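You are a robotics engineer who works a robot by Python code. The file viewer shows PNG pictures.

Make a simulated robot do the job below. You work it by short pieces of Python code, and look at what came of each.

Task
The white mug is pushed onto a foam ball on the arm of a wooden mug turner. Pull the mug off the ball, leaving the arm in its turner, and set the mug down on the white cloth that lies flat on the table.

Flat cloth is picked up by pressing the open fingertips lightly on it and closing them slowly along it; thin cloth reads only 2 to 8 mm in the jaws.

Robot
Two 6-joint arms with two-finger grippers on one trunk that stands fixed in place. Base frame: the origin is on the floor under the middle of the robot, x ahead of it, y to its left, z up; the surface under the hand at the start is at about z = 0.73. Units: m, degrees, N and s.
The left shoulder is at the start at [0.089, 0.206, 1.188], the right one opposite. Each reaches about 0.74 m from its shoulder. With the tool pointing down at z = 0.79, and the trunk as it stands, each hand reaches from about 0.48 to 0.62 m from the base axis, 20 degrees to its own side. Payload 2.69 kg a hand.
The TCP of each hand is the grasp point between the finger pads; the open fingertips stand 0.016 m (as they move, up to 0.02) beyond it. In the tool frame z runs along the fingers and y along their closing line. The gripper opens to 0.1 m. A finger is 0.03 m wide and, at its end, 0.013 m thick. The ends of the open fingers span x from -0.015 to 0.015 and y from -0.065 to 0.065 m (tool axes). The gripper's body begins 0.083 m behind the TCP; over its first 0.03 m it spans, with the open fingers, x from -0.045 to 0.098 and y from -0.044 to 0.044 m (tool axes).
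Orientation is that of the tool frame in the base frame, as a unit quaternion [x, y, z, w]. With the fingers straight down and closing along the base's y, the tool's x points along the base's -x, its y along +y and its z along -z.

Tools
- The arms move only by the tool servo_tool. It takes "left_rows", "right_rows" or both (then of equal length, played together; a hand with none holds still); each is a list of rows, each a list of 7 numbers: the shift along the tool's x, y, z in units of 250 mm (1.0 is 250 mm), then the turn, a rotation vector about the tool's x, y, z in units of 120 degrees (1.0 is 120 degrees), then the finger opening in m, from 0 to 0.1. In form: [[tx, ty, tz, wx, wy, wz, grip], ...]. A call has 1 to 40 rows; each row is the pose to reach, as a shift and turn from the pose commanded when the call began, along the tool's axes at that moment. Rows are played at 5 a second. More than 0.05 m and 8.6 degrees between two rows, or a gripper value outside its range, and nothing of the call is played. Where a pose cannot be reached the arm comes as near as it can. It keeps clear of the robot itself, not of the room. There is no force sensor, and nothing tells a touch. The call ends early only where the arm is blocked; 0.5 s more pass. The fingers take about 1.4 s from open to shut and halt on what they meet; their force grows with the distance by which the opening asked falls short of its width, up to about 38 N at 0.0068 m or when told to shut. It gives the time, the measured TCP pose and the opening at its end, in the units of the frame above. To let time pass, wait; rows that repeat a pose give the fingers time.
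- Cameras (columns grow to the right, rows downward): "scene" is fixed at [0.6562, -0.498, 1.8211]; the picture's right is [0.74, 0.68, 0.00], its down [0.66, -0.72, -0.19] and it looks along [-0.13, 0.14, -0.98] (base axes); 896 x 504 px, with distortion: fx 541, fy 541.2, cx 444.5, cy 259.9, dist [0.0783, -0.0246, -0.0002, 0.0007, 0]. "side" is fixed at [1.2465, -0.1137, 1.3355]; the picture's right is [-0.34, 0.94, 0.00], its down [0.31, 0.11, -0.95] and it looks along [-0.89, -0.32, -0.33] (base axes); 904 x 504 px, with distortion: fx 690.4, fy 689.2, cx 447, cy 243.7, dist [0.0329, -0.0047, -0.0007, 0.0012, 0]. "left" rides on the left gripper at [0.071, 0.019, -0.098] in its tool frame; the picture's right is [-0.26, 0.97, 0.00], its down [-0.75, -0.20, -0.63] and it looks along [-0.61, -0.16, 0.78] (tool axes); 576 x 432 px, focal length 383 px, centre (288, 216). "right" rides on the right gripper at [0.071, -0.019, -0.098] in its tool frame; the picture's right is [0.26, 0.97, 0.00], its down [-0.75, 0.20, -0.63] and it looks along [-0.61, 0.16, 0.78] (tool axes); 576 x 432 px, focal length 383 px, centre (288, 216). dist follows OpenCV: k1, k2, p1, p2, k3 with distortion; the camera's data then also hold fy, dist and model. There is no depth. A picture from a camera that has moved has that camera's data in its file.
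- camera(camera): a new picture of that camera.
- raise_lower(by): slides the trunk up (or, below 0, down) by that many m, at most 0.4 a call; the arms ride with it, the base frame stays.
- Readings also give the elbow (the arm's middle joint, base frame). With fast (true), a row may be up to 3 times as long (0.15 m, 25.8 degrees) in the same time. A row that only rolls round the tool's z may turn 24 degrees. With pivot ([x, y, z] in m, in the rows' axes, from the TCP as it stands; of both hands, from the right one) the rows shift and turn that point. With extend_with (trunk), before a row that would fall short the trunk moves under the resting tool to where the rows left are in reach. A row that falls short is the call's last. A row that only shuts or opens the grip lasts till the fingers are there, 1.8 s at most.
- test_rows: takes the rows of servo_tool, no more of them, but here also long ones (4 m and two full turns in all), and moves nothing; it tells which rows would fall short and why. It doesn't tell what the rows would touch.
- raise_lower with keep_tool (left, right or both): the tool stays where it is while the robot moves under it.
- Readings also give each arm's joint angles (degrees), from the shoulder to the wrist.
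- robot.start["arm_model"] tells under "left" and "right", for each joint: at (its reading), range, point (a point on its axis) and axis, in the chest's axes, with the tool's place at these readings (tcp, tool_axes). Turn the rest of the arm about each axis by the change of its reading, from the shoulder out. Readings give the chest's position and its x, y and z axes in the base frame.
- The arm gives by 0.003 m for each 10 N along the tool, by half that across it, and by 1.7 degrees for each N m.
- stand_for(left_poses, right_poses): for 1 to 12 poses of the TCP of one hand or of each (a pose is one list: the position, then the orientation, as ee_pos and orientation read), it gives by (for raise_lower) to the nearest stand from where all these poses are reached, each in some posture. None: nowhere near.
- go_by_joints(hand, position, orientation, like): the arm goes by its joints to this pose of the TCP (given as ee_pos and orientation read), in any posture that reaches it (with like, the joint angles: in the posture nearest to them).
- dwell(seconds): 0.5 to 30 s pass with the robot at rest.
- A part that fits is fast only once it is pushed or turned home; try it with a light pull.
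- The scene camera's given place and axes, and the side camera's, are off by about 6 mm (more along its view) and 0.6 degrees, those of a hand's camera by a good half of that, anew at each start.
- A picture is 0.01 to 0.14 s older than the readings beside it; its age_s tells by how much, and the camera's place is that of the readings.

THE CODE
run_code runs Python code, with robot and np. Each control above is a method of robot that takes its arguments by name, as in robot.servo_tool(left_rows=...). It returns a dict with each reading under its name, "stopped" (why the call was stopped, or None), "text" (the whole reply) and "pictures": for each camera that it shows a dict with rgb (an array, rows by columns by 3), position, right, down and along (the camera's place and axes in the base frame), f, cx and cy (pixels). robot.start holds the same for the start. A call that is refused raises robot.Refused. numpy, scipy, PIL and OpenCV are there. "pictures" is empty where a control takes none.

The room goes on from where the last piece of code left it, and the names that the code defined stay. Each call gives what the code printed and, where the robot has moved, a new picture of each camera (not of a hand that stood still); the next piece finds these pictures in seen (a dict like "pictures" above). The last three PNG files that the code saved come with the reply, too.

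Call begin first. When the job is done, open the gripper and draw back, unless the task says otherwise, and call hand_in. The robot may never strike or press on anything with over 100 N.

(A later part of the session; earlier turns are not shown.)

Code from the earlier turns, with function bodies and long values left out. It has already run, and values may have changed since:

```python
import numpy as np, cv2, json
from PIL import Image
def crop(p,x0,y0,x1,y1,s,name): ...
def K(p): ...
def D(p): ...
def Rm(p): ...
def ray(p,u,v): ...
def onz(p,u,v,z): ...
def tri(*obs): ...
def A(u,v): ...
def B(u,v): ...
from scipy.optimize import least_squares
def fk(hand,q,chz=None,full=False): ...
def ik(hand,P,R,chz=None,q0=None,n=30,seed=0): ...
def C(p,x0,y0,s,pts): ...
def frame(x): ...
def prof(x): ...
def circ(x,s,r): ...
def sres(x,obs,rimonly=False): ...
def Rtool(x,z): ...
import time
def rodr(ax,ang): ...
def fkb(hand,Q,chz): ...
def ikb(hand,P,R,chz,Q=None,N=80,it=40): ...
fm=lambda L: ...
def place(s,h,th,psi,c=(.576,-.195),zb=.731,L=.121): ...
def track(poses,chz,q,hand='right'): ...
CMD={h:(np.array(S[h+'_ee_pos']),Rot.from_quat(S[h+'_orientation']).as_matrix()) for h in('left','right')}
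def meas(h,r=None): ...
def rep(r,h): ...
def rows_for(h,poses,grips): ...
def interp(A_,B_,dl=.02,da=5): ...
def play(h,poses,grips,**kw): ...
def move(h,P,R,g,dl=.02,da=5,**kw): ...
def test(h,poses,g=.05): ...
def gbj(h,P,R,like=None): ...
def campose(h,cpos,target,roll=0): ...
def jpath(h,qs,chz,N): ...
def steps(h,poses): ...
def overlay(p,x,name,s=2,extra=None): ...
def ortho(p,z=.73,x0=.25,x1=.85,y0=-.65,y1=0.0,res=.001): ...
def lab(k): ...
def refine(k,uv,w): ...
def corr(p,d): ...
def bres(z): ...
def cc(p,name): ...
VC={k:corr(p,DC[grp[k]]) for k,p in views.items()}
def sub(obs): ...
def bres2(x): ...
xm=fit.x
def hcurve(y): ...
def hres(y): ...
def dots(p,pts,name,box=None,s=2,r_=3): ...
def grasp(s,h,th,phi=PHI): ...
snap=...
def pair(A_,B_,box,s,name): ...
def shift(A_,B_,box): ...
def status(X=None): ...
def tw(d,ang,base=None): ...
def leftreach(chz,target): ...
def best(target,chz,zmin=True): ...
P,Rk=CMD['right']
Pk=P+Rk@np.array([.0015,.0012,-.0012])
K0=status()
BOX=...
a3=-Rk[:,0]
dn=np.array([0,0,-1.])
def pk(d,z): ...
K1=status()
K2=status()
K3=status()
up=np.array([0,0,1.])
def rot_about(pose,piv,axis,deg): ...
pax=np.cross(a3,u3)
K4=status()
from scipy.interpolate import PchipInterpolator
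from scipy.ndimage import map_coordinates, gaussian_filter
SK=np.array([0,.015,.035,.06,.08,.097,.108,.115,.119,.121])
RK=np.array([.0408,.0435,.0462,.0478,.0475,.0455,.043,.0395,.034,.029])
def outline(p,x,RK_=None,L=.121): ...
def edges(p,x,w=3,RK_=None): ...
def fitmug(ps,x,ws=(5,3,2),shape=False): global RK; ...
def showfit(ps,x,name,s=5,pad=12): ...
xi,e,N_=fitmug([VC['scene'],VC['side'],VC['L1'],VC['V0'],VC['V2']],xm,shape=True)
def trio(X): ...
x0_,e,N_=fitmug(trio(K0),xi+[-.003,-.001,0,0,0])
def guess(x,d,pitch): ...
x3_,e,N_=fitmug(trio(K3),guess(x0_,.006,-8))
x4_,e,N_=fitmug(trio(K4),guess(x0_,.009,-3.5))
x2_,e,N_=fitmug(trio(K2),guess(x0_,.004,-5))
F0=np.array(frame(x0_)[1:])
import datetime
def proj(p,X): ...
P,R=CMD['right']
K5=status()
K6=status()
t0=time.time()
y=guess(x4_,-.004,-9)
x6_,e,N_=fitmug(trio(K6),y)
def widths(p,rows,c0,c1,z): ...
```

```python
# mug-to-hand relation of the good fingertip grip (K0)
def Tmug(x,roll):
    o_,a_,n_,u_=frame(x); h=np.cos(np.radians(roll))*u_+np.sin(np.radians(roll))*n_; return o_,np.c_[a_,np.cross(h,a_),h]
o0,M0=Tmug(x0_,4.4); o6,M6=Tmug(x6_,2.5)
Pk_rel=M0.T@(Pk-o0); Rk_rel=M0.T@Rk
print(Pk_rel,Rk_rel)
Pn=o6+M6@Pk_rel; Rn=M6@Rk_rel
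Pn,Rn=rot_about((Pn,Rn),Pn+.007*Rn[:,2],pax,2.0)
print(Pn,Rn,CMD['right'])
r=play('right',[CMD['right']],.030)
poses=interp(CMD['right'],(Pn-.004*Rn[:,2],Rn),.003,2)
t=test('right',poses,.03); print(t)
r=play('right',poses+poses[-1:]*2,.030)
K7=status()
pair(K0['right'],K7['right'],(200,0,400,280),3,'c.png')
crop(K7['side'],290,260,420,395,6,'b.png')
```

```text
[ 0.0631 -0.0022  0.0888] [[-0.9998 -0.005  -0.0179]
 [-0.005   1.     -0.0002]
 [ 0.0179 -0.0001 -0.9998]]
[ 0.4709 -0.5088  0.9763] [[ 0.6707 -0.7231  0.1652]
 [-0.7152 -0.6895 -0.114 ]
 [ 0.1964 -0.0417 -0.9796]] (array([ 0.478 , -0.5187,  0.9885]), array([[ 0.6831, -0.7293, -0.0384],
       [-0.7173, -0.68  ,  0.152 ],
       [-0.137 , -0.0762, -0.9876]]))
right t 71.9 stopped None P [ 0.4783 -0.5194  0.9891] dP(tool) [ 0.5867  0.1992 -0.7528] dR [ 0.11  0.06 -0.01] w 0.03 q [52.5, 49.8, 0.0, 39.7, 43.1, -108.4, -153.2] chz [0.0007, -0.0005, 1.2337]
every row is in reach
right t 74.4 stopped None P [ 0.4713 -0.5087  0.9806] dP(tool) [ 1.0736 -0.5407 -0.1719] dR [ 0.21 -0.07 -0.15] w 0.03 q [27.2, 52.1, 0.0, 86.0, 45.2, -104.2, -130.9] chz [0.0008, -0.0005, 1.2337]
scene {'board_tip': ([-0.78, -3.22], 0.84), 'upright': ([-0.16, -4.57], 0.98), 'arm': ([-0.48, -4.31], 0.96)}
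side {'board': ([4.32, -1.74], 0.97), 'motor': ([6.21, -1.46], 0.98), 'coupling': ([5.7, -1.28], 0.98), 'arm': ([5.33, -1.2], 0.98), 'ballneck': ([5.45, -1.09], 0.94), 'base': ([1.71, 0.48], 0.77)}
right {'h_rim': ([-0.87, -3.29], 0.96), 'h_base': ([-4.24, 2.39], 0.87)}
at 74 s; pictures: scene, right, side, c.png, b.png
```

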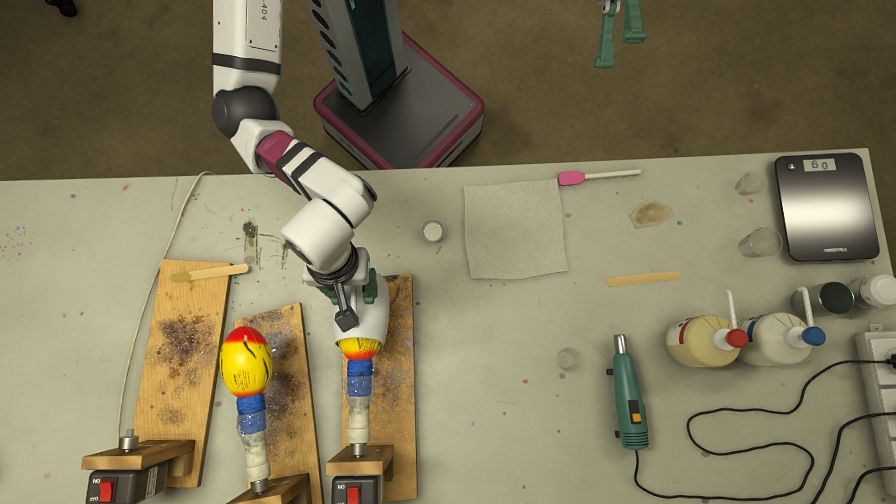

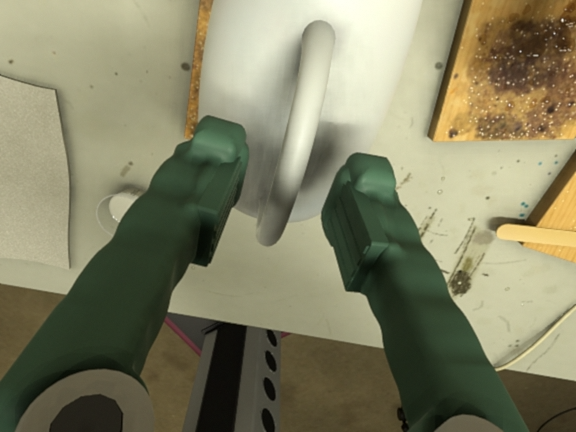

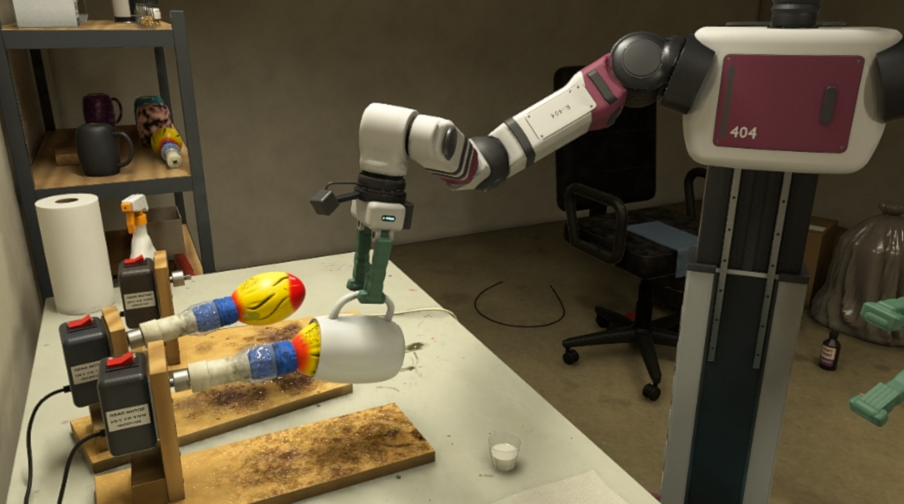

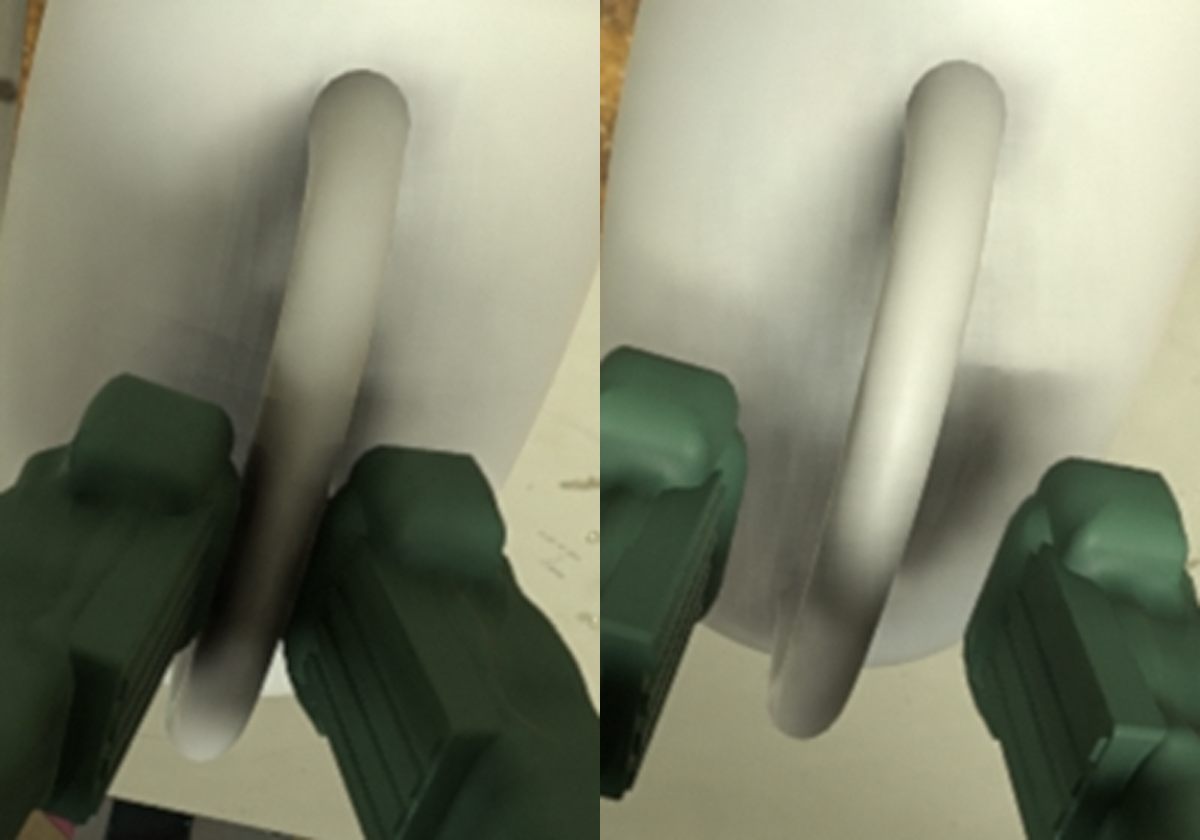

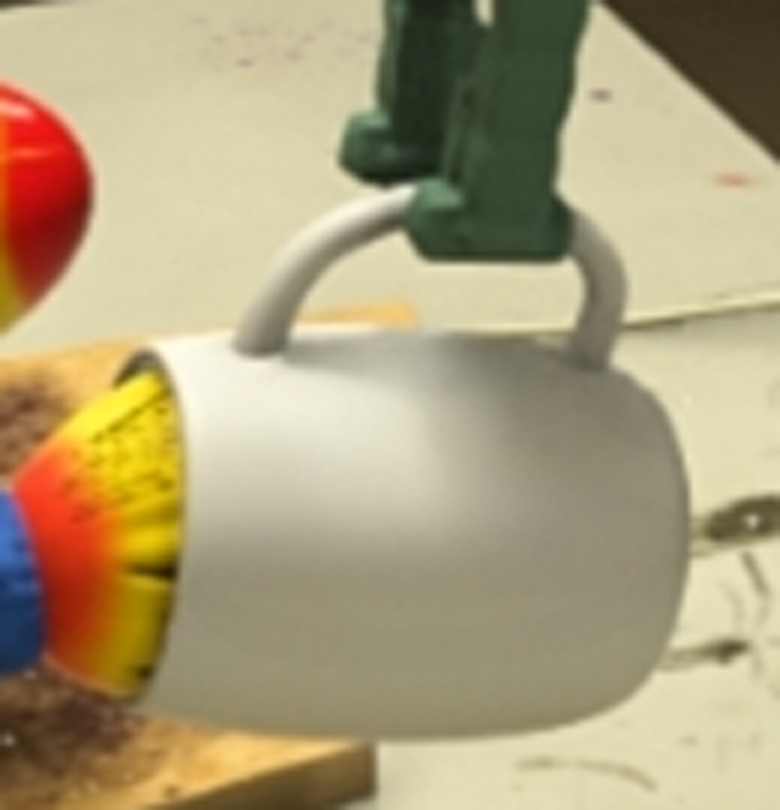

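```python
P,R=CMD['right']; Pn=P+.003*R[:,2]
r=play('right',interp((P,R),(Pn,R),.001)+[(Pn,R)]*2,.030)
Xa=snap('right')
r=play('right',[(Pn,R)]*5,[.018,.013,.009,.005,0.0])
r=play('right',[(Pn,R)]*2,0.0)
K8=status()
pair(K0['right'],K8['right'],(200,0,400,280),3,'c.png')
x8_,e,N_=fitmug(trio(K8),x6_); print(x8_[:3],np.degrees(x8_[3:]),e,N_)
```

```text
right t 75.5 stopped None P [ 0.4713 -0.5096  0.9791] dP(tool) [ 1.4227  0.1424 -1.5998] dR [ 0.31 -0.12 -0.14] w 0.03 q [27.2, 51.9, 0.0, 85.5, 45.0, -103.9, -131.2] chz [0.0006, -0.0006, 1.2337]
right t 77.7 stopped None P [ 0.4725 -0.5094  0.9777] dP(tool) [ 1.8096 -0.8048 -0.0528] dR [ 0.02 -0.25 -0.21] w 0.0098 q [27.5, 51.5, 0.0, 85.3, 44.4, -104.4, -131.4] chz [0.0012, -0.0007, 1.2357]
right t 78.1 stopped None P [ 0.4725 -0.5094  0.9776] dP(tool) [ 1.79   -0.8007  0.0452] dR [ 0.02 -0.25 -0.21] w 0.0098 q [27.5, 51.5, 0.0, 85.2, 44.4, -104.4, -131.4] chz [0.0012, -0.0006, 1.2357]
scene {'board_tip': ([-0.78, -3.16], 0.84), 'upright': ([-0.15, -4.58], 0.98), 'arm': ([-0.47, -4.25], 0.96)}
side {'board': ([4.32, -1.76], 0.97), 'motor': ([6.2, -1.43], 0.98), 'coupling': ([5.7, -1.29], 0.98), 'arm': ([5.35, -1.21], 0.98), 'ballneck': ([5.45, -1.12], 0.94), 'base': ([1.71, 0.53], 0.77)}
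right {'h_rim': ([-0.45, -0.24], 0.96), 'h_base': ([-3.89, 7.91], 0.88)}
[ 0.5271 -0.5664  0.9041] [133.1321 -12.4857] 0.5107324134303248 178
at 78 s; pictures: scene, right, side, c.png
```

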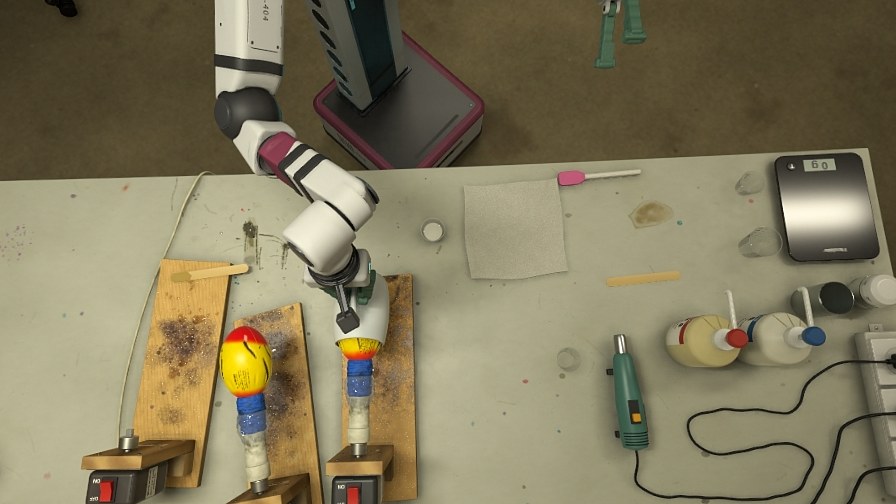

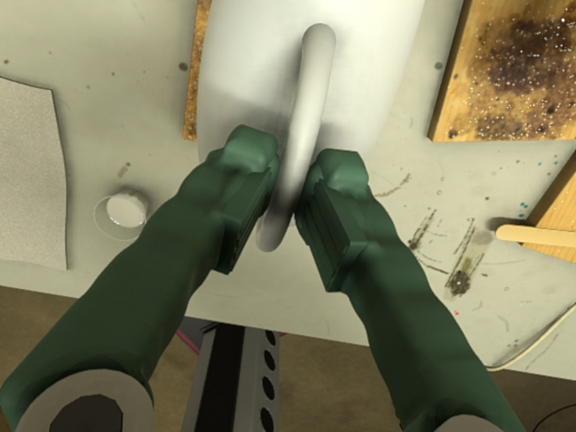

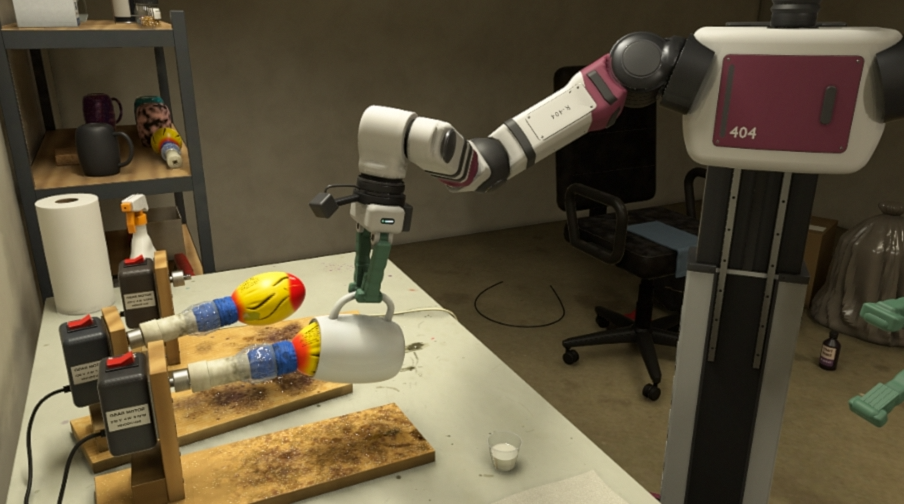

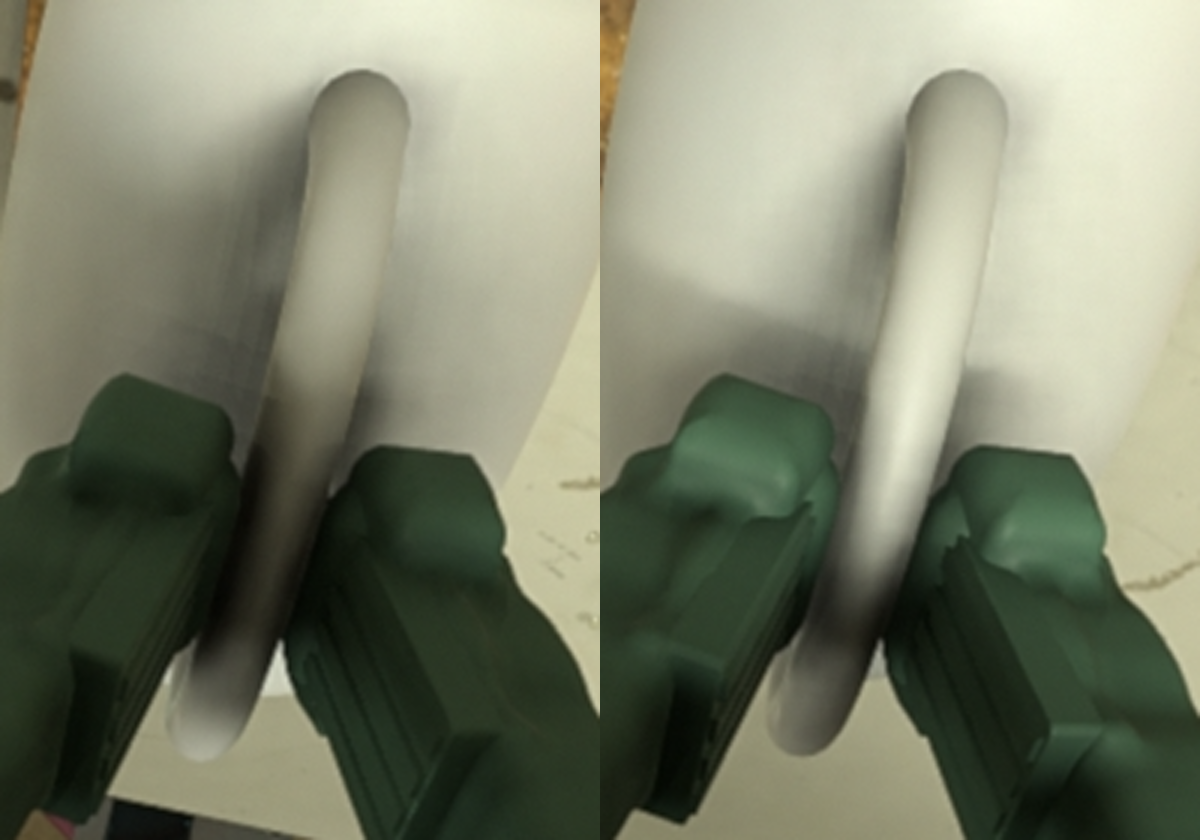

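```python
def duo(X): return [X['side'],X['scene']]
xa,e,N_=fitmug(duo(K0),x0_); xb,e2,_=fitmug(duo(K8),x8_); xc,_,_=fitmug(duo(K6),x6_); xd,_,_=fitmug(duo(K1),x0_); xe,_,_=fitmug(duo(K7),x6_)
for nm,x in (('K1',xd),('K8',xb),('K6',xc),('K7',xe)): print(nm,F0@(x[:3]-xa[:3])*1000,np.degrees(x[3:]-xa[3:]))
aa=np.array([-.6878,.7256,.021]); aa/=np.linalg.norm(aa); nn_=np.cross(up,aa); nn_/=np.linalg.norm(nn_); uu_=np.cross(aa,nn_); pax=np.cross(aa,uu_)
rimH=x0_[:3]+.0077*aa+.001*nn_          # home rim centre, turner as it now stands
rim8=rimH-.0037*aa+.0008*nn_+.0040*uu_; H8=CMD['right']
def handfor(d,lat,z,pitch,yaw=0):
    P,R=rot_about(H8,rim8,pax,pitch+14.3); P,R=rot_about((P,R),rim8,uu_,yaw)
    return P+(rimH+d*aa+lat*nn_+z*uu_-rim8),R
poses=[handfor(-.0037+.0087*t,.0008*(1-t),.004-.0048*t-.0007*np.sin(np.pi*t),-14.3+13.3*t) for t in np.linspace(0,1,17)[1:]]
print(test('right',poses+[handfor(d,0,0,-1) for d in np.arange(.01,.111,.01)],0.))
r=play('right',poses+poses[-1:]*2,0.0)
REF=K8
BOX['right']={'h_rim':(298,15,345,60),'h_base':(254,228,290,258)}
def check(xg,tag='b.png'):
    X=status(); x,e,N_=fitmug(duo(X),xg)
    print('mug rel home (a,n,u) mm',(F0@(x[:3]-xa[:3])*1000-[7.7,1,0]).round(1),'yaw,pitch',np.degrees(x[3:]-xa[3:]).round(1),e,N_)
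    s1=cv2.resize(np.asarray(X['side']['rgb'])[275:395,280:470],None,fx=5.5,fy=5.5,interpolation=cv2.INTER_CUBIC)
    s2=cv2.resize(np.asarray(X['scene']['rgb'])[255:375,325:400],None,fx=5.5,fy=5.5,interpolation=cv2.INTER_CUBIC)
    Image.fromarray(np.hstack([s1,s2])).save(tag); return X,x
K9,x9=check(guess(xa,.0127,-1))
```

```text
K1 [-0.1058 -0.2494  0.037 ] [ 0.1578 -0.2331]
K8 [3.3259 0.8403 5.8596] [  0.0819 -15.1263]
K6 [3.3824 1.0587 5.2322] [  0.0351 -14.9259]
K7 [3.2151 0.7923 5.908 ] [  0.2252 -15.2718]
every row is in reach
right t 82.4 stopped None P [ 0.4791 -0.5163  0.9905] dP(tool) [ 0.9056 -0.0962 -1.3454] dR [ 0.05  0.05 -0.06] w 0.0098 q [42.9, 50.4, 0.0, 59.6, 45.5, -110.4, -143.2] chz [0.0014, -0.0011, 1.2357]
scene {'board_tip': ([-0.09, 0.0], 0.93), 'upright': ([0.01, -0.02], 1.0), 'arm': ([-0.01, 0.01], 1.0)}
side {'board': ([0.02, 0.12], 0.98), 'motor': ([0.01, -0.0], 1.0), 'coupling': ([0.0, -0.01], 1.0), 'arm': ([-0.0, -0.01], 1.0), 'ballneck': ([-0.02, -0.06], 0.99), 'base': ([6.37, -2.32], 0.67)}
right {'h_rim': ([0.07, -0.63], 0.97), 'h_base': ([4.31, -10.86], 0.76)}
mug rel home (a,n,u) mm [3.9 0.2 1.6] yaw,pitch [-0.1 -2.9] 0.46453862584103545 104
at 82 s; pictures: scene, right, side, b.png
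```

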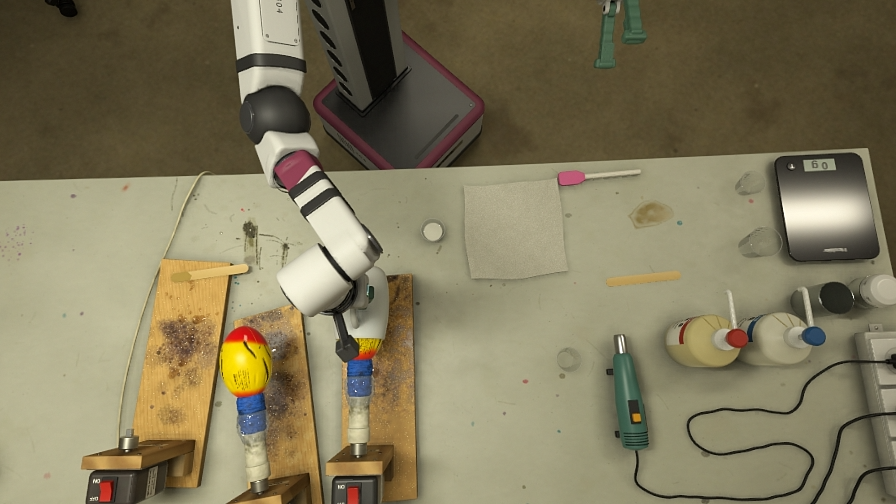

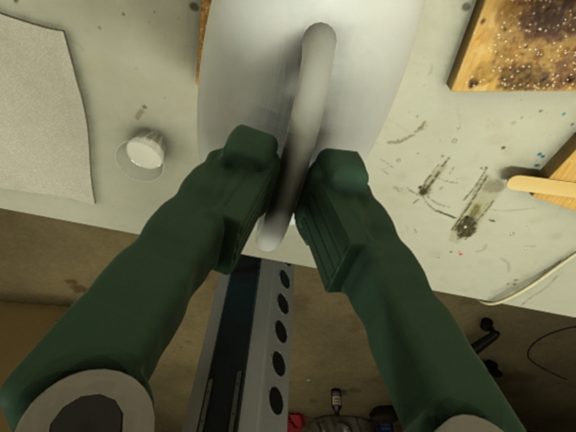

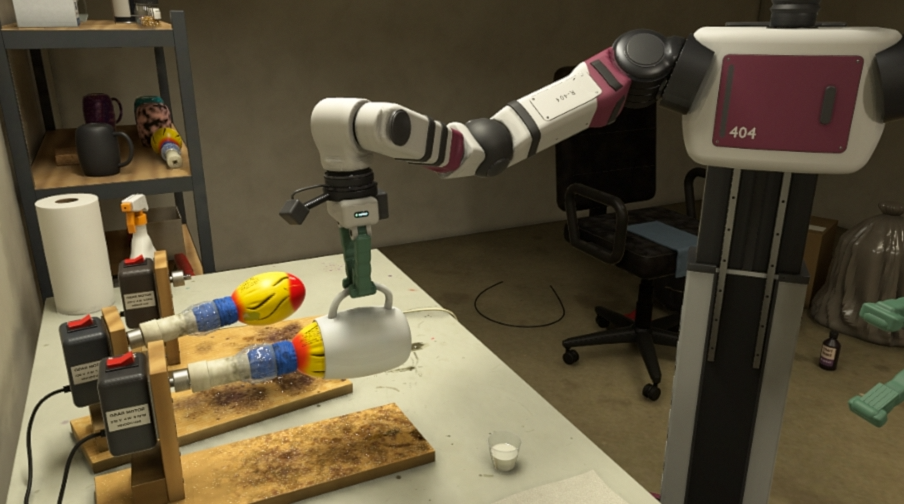

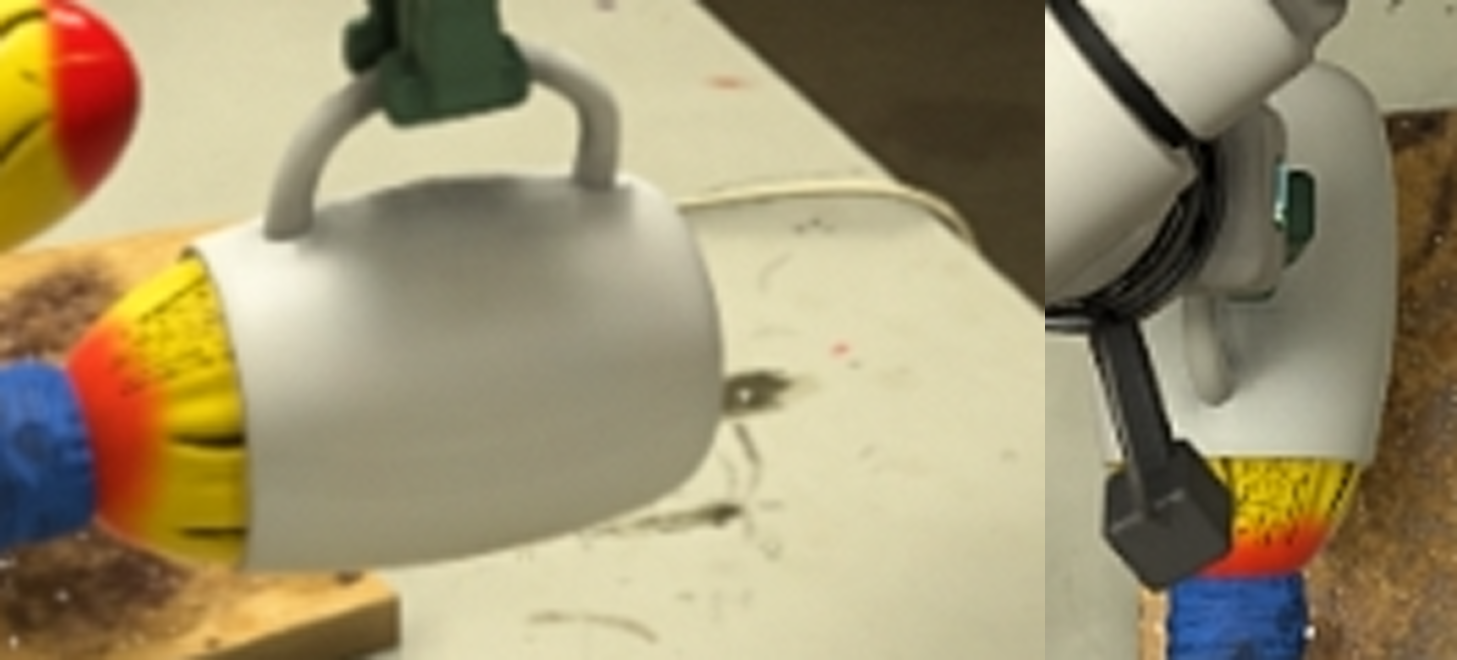

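```python
cur=np.array([.005,0,-.0008,-1.])
def goto(tgt,N):
    global cur
    tgt=np.array(tgt,float); poses=[handfor(*(cur+(tgt-cur)*k/N)) for k in range(1,N+1)]; cur=tgt
    return play('right',poses+poses[-1:]*2,0.0)
goto([.005,0,-.0026,.8],3)
goto([.010,0,-.0026,.8],5)
K10,x10=check(guess(x9,.005,1.8))
```

```text
right t 83.5 stopped None P [ 0.4815 -0.5174  0.9906] dP(tool) [ 0.4739 -1.079  -1.324 ] dR [ 0.21 -0.09 -0.1 ] w 0.0098 q [46.4, 49.8, 0.0, 52.9, 43.8, -110.1, -146.5] chz [0.0014, -0.0008, 1.2357]
right t 85.1 stopped None P [ 0.4769 -0.5147  0.9914] dP(tool) [ 0.311   0.3732 -2.0702] dR [0.01 0.   0.01] w 0.0098 q [44.4, 50.3, 0.0, 57.1, 45.7, -111.4, -144.2] chz [0.0012, -0.0009, 1.2357]
scene {'board_tip': ([-0.06, -0.01], 0.93), 'upright': ([-0.0, -0.02], 1.0), 'arm': ([0.0, 0.01], 1.0)}
side {'board': ([0.01, 0.09], 0.97), 'motor': ([0.01, 0.0], 1.0), 'coupling': ([-0.0, 0.0], 1.0), 'arm': ([-0.01, -0.0], 1.0), 'ballneck': ([-0.02, -0.09], 0.99), 'base': ([-11.27, -1.82], 0.64)}
right {'h_rim': ([-0.05, -1.05], 0.95), 'h_base': ([4.89, -13.05], 0.68)}
mug rel home (a,n,u) mm [9.5 0.6 1. ] yaw,pitch [-0.2 -0.9] 0.4218483807099017 102
at 85 s; pictures: scene, side, b.png
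```

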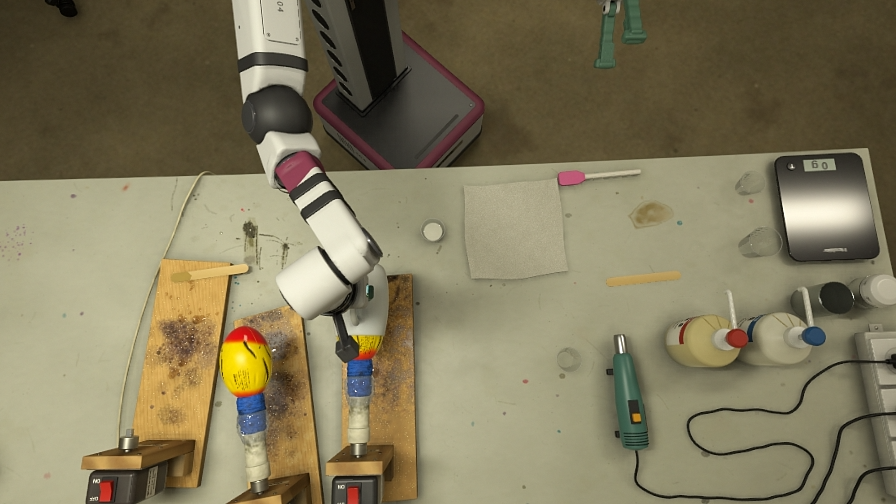

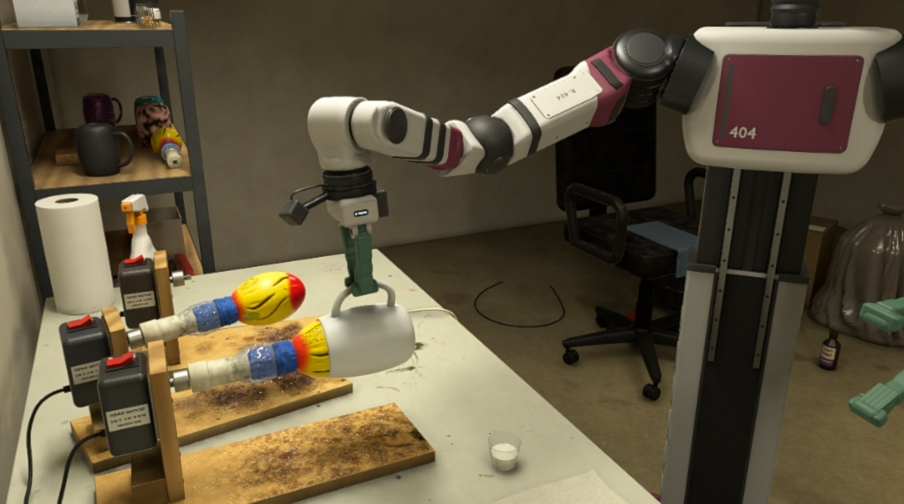

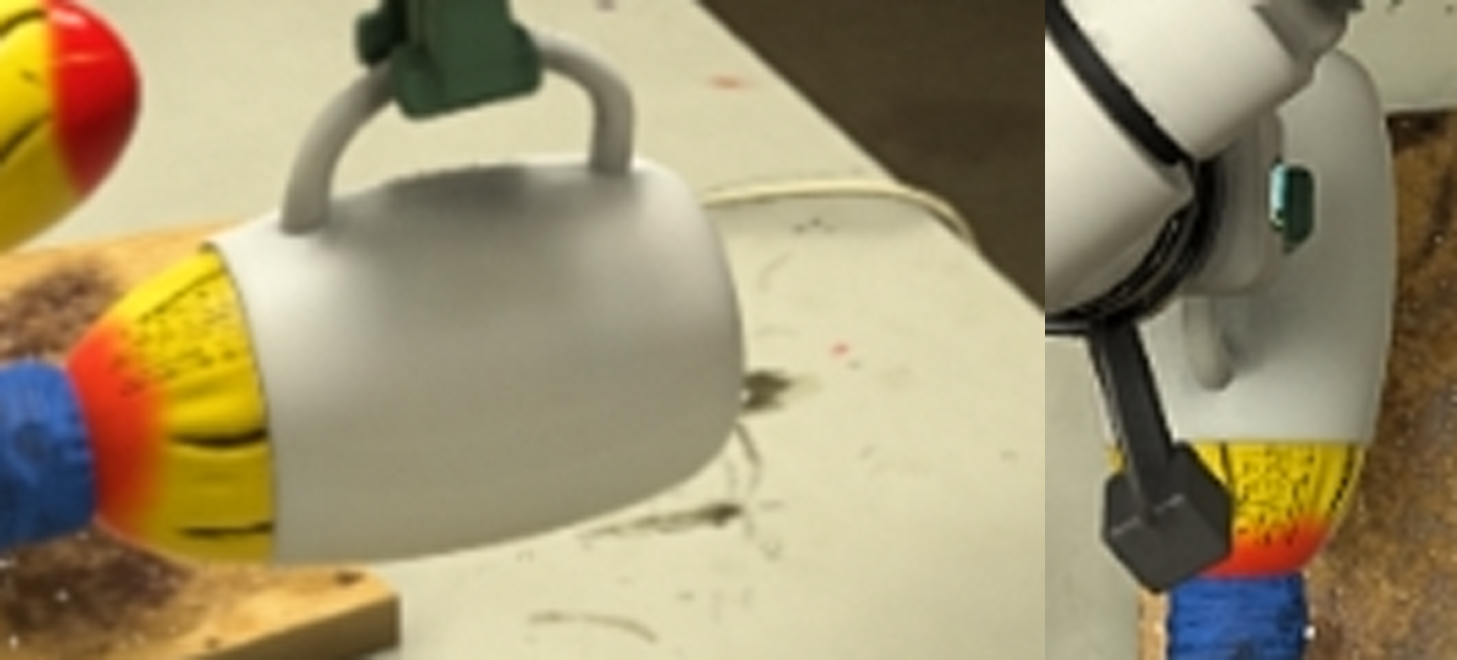

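```python
goto([.019,-.0003,-.0034,1.0],9)
K11,x11=check(guess(x10,.009,0))
```

```text
right t 87.3 stopped None P [ 0.4707 -0.5069  0.9913] dP(tool) [-0.9514 -0.1952 -2.2688] dR [ 0.03 -0.31 -0.09] w 0.0098 q [41.8, 50.8, 0.0, 62.2, 48.2, -113.0, -141.1] chz [0.0013, -0.0009, 1.2357]
scene {'board_tip': ([-0.1, 0.01], 0.91), 'upright': ([0.0, -0.02], 1.0), 'arm': ([0.0, 0.03], 1.0)}
side {'board': ([-0.0, 0.11], 0.98), 'motor': ([0.01, 0.0], 1.0), 'coupling': ([-0.0, -0.0], 1.0), 'arm': ([-0.01, -0.01], 1.0), 'ballneck': ([-0.02, -0.06], 1.0), 'base': ([-4.6, -2.47], 0.65)}
right {'h_rim': ([-0.0, -1.2], 0.95), 'h_base': ([5.11, -14.0], 0.66)}
mug rel home (a,n,u) mm [18.2 -0.2  0.5] yaw,pitch [ 0.1 -1.1] 0.3748309758383565 103
at 87 s; pictures: scene, right, side, b.png
```

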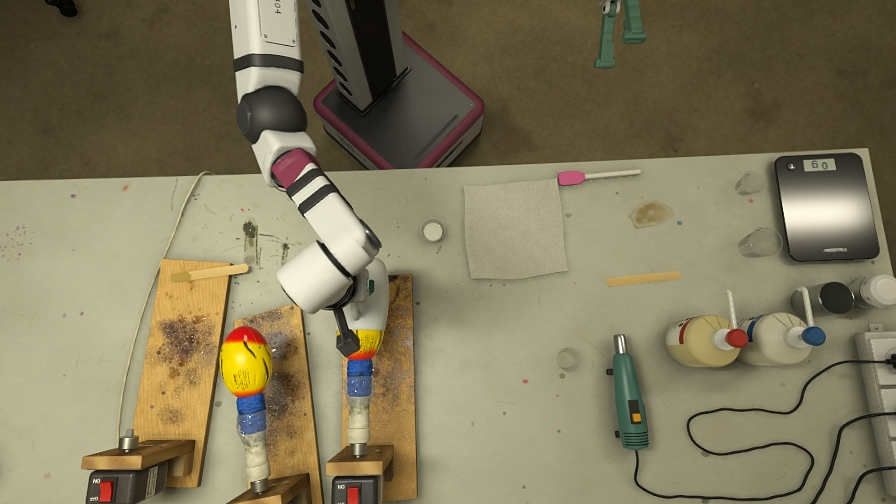

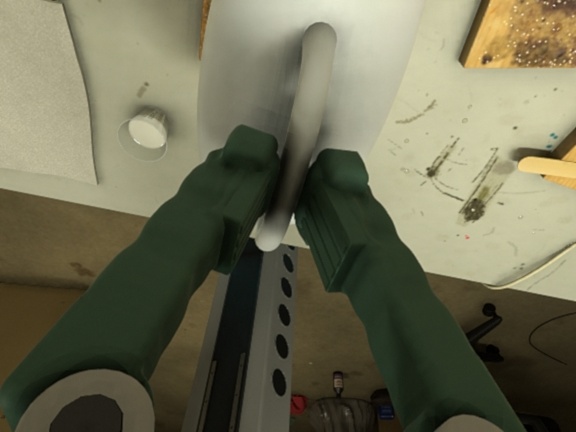

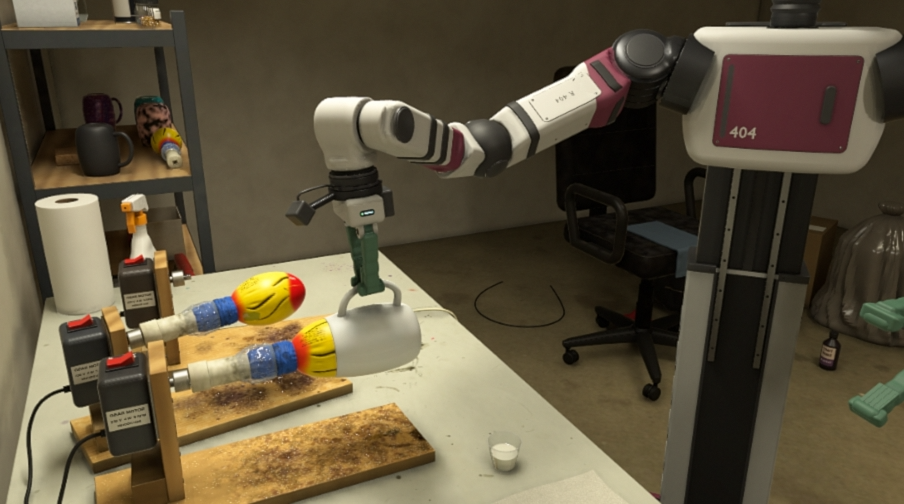

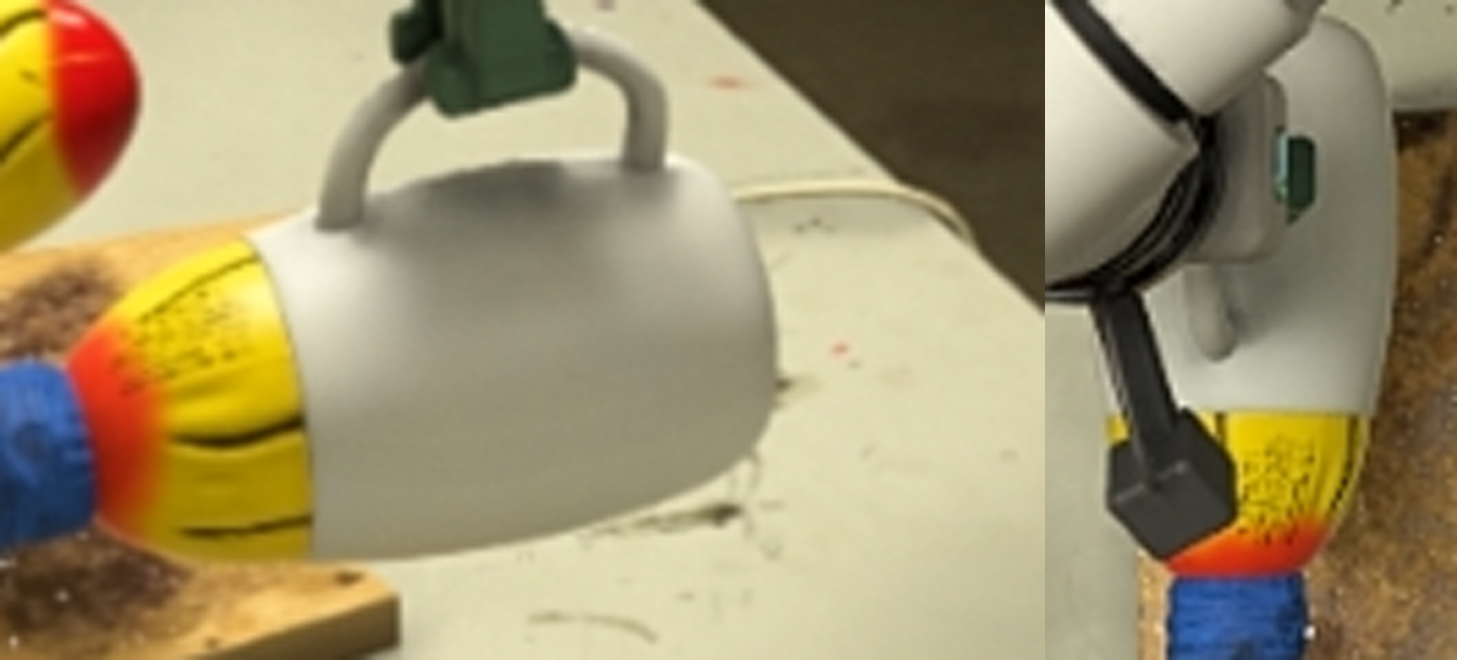

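```python
sg=np.sign(np.cross(uu_,nn_)@aa)
def handfor2(d,lat,z,pitch,roll):
    return rot_about(handfor(d,lat,z,pitch),rimH,sg*aa,roll)
cur=np.r_[cur,0.]
def goto(tgt,N):
    global cur
    tgt=np.array(tgt,float); poses=[handfor2(*(cur+(tgt-cur)*k/N)) for k in range(1,N+1)]
    t=test('right',poses,0.)
    if 'would fall short' in t: print(t); return
    cur=tgt; return play('right',poses+poses[-1:]*2,0.0)
goto([.033,-.0003,-.0038,1.0,4],12)
K12,x12=check(guess(x11,.014,0))
```

```text
right t 90.2 stopped None P [ 0.4574 -0.5013  0.9922] dP(tool) [-0.2458 -0.8024 -3.5349] dR [-0.29  0.11 -0.1 ] w 0.0098 q [34.0, 55.4, 0.0, 73.4, 59.0, -111.3, -134.4] chz [0.0012, -0.0009, 1.2357]
scene {'board_tip': ([-0.08, 0.03], 0.96), 'upright': ([0.0, -0.02], 1.0), 'arm': ([0.01, 0.01], 1.0)}
side {'board': ([0.01, 0.01], 0.99), 'motor': ([0.01, -0.01], 1.0), 'coupling': ([-0.0, -0.0], 1.0), 'arm': ([-0.01, -0.0], 1.0), 'ballneck': ([0.0, -0.01], 1.0), 'base': ([24.96, -9.69], 0.66)}
right {'h_rim': ([0.56, -1.29], 0.95), 'h_base': ([5.31, -14.52], 0.74)}
mug rel home (a,n,u) mm [31.4  0.3 -0.1] yaw,pitch [ 0.2 -2. ] 0.47806720434945615 102
at 90 s; pictures: scene, right, side, b.png
```

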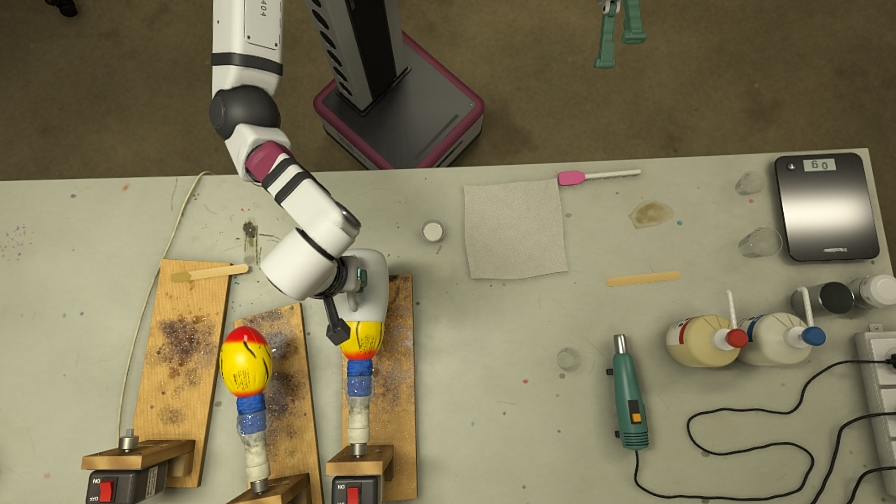

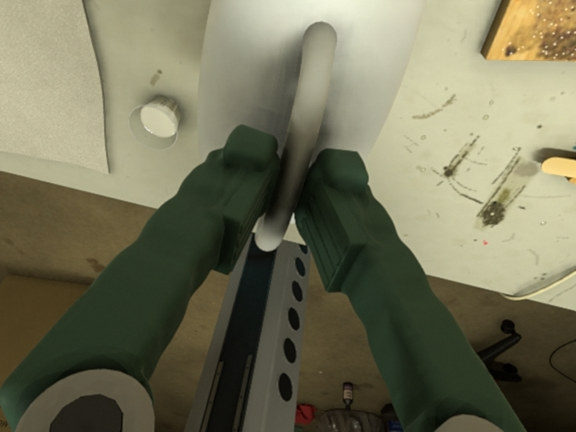

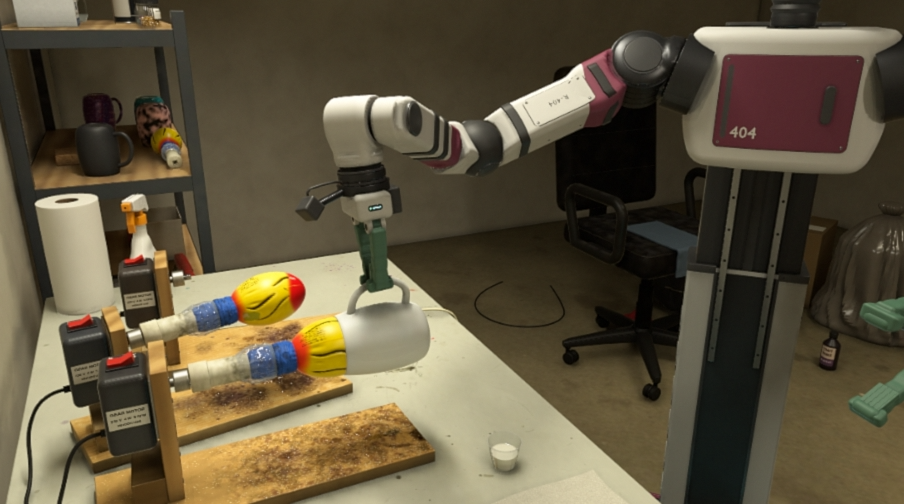

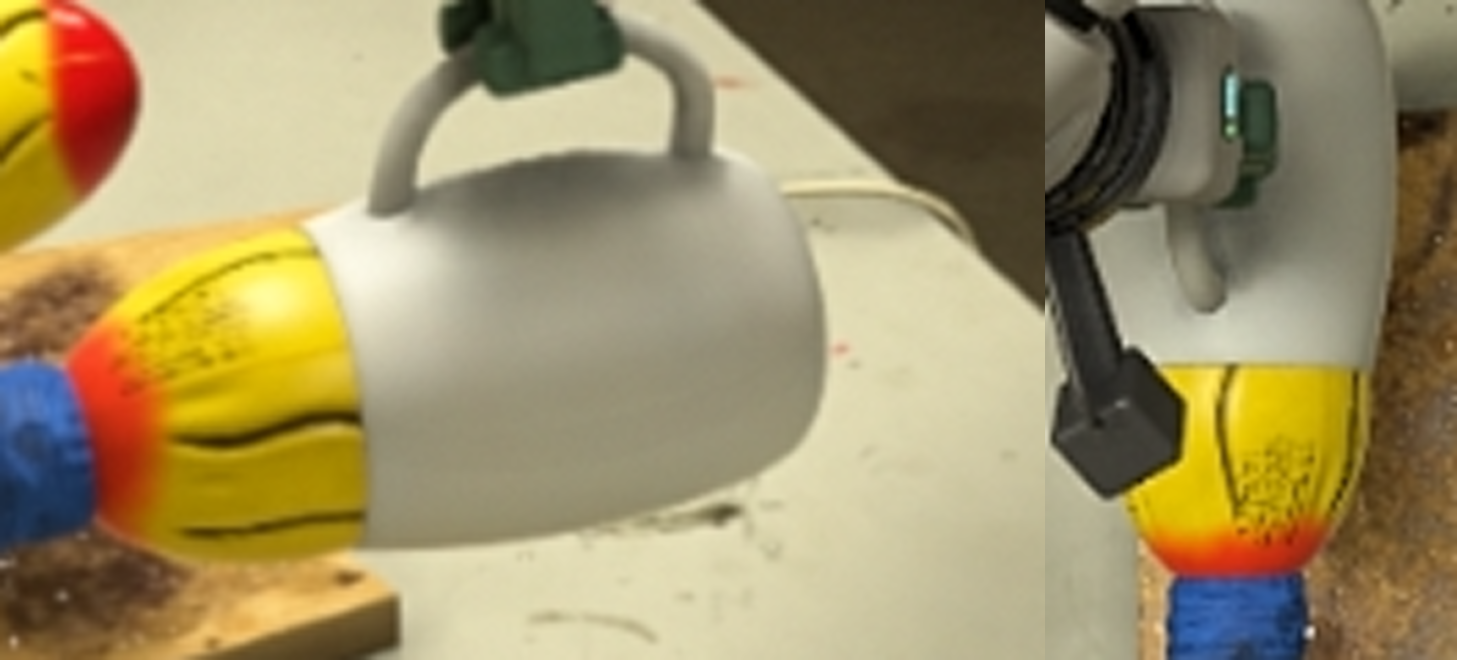

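```python
goto([.036,-.0003,-.0028,1.0,4.5],3)
goto([.056,-.0003,-.0026,1.0,7],12)
K13,x13=check(guess(x12,.023,0))
```

```text
right t 91.3 stopped None P [ 0.4541 -0.5012  0.9907] dP(tool) [ 0.5655  0.9345 -1.2773] dR [-0.07  0.05 -0.1 ] w 0.0098 q [32.6, 56.5, 0.0, 75.3, 61.4, -110.6, -133.1] chz [0.0014, -0.0012, 1.2357]
right t 94.2 stopped None P [ 0.439  -0.4873  0.9909] dP(tool) [ 0.09   -1.5483 -0.8861] dR [-0.19 -0.22 -0.1 ] w 0.0098 q [25.6, 60.7, 0.0, 84.9, 70.0, -107.4, -126.8] chz [0.0013, -0.0008, 1.2357]
scene {'board_tip': ([-0.0, -0.02], 0.95), 'upright': ([-0.0, -0.02], 1.0), 'arm': ([-0.01, 0.01], 1.0)}
side {'board': ([0.01, 0.01], 0.98), 'motor': ([0.02, -0.01], 1.0), 'coupling': ([-0.01, -0.01], 1.0), 'arm': ([-0.01, -0.02], 1.0), 'ballneck': ([-0.0, -0.01], 1.0), 'base': ([37.1, -21.36], 0)}
right {'h_rim': ([1.82, -1.65], 0.92), 'h_base': ([1.62, 23.83], 0.57)}
mug rel home (a,n,u) mm [54.7  0.3  0.8] yaw,pitch [-0.1 -1.6] 0.4312564419675227 109
at 94 s; pictures: scene, right, side, b.png
```

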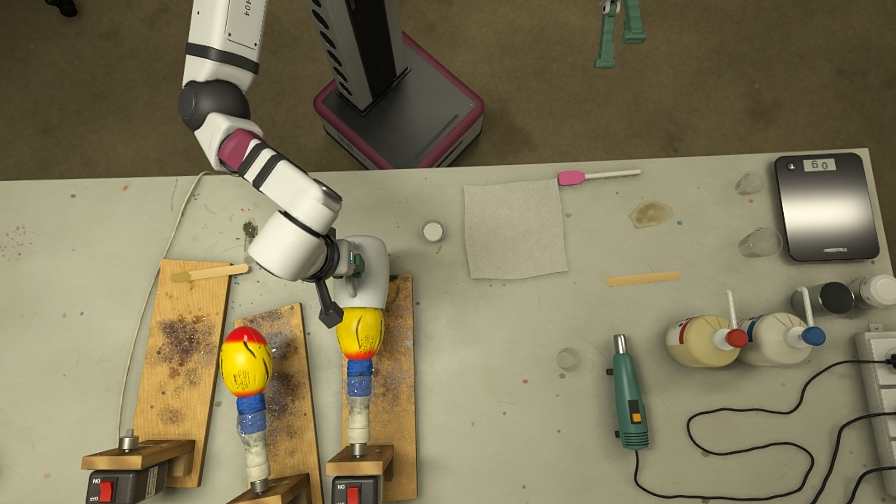

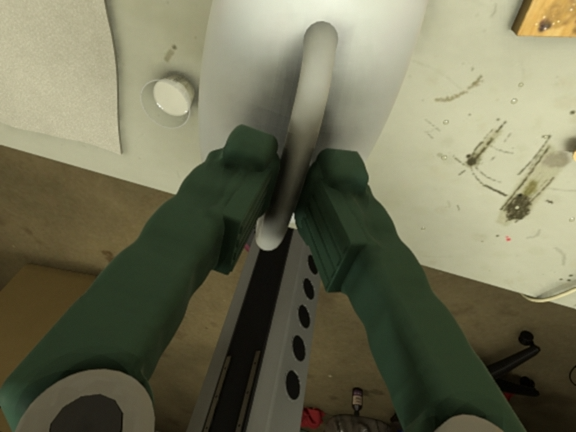

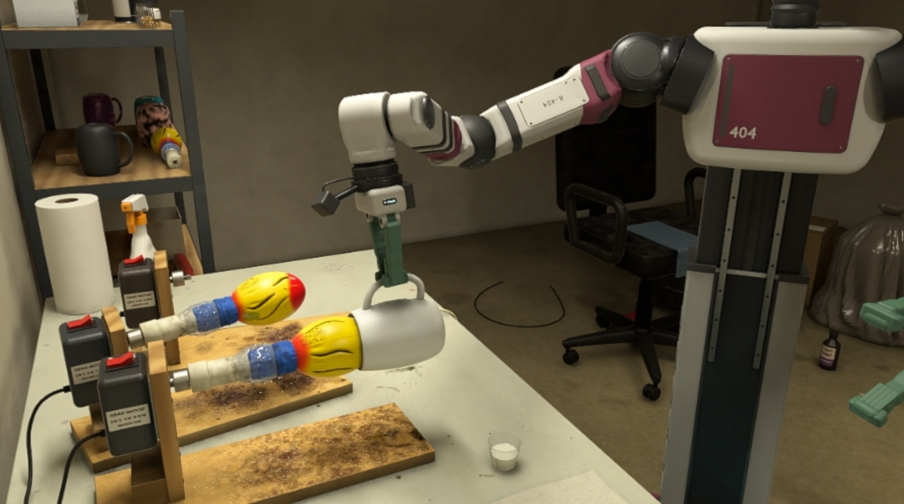

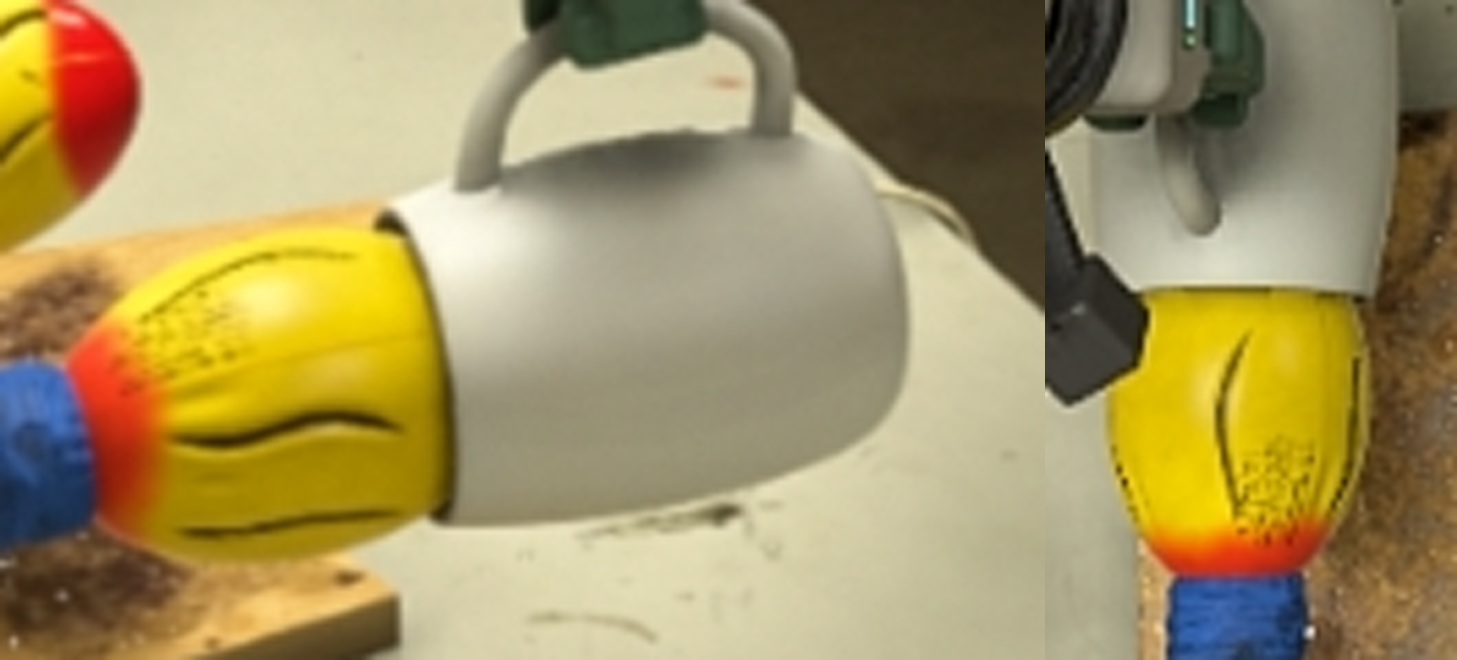

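```python
goto([.115,-.0003,-.0026,0.0,7],16)
K14=status()
x14,e,N_=fitmug(duo(K14),guess(x13,.059,-1)); print(x14[:3],np.degrees(x14[3:]),e)
pair(K8['right'],K14['right'],(180,0,440,280),2.5,'c.png')
```

```text
right t 97.9 stopped None P [ 0.3983 -0.4457  0.9916] dP(tool) [ 2.481  -0.6155 -1.6537] dR [ 0.06 -0.07 -0.01] w 0.0098 q [11.6, 68.8, 0.0, 107.6, 79.8, -99.3, -111.2] chz [0.0011, -0.0007, 1.2357]
scene {'board_tip': ([15.73, -13.54], 0.71), 'upright': ([-0.0, -0.02], 1.0), 'arm': ([-0.01, 0.01], 1.0)}
side {'board': ([-0.56, -0.07], 0.7), 'motor': ([0.03, -0.01], 1.0), 'coupling': ([-0.0, -0.0], 1.0), 'arm': ([-0.01, -0.02], 1.0), 'ballneck': ([-0.03, -0.01], 1.0), 'base': ([2.1, -9.63], 0.7)}
right {'h_rim': ([2.38, -2.01], 0.92), 'h_base': ([4.86, 22.65], 0.57)}
[ 0.448  -0.4822  0.9038] [132.9825  -1.04  ] 0.37114088865180345
at 98 s; pictures: scene, right, side, c.png
```

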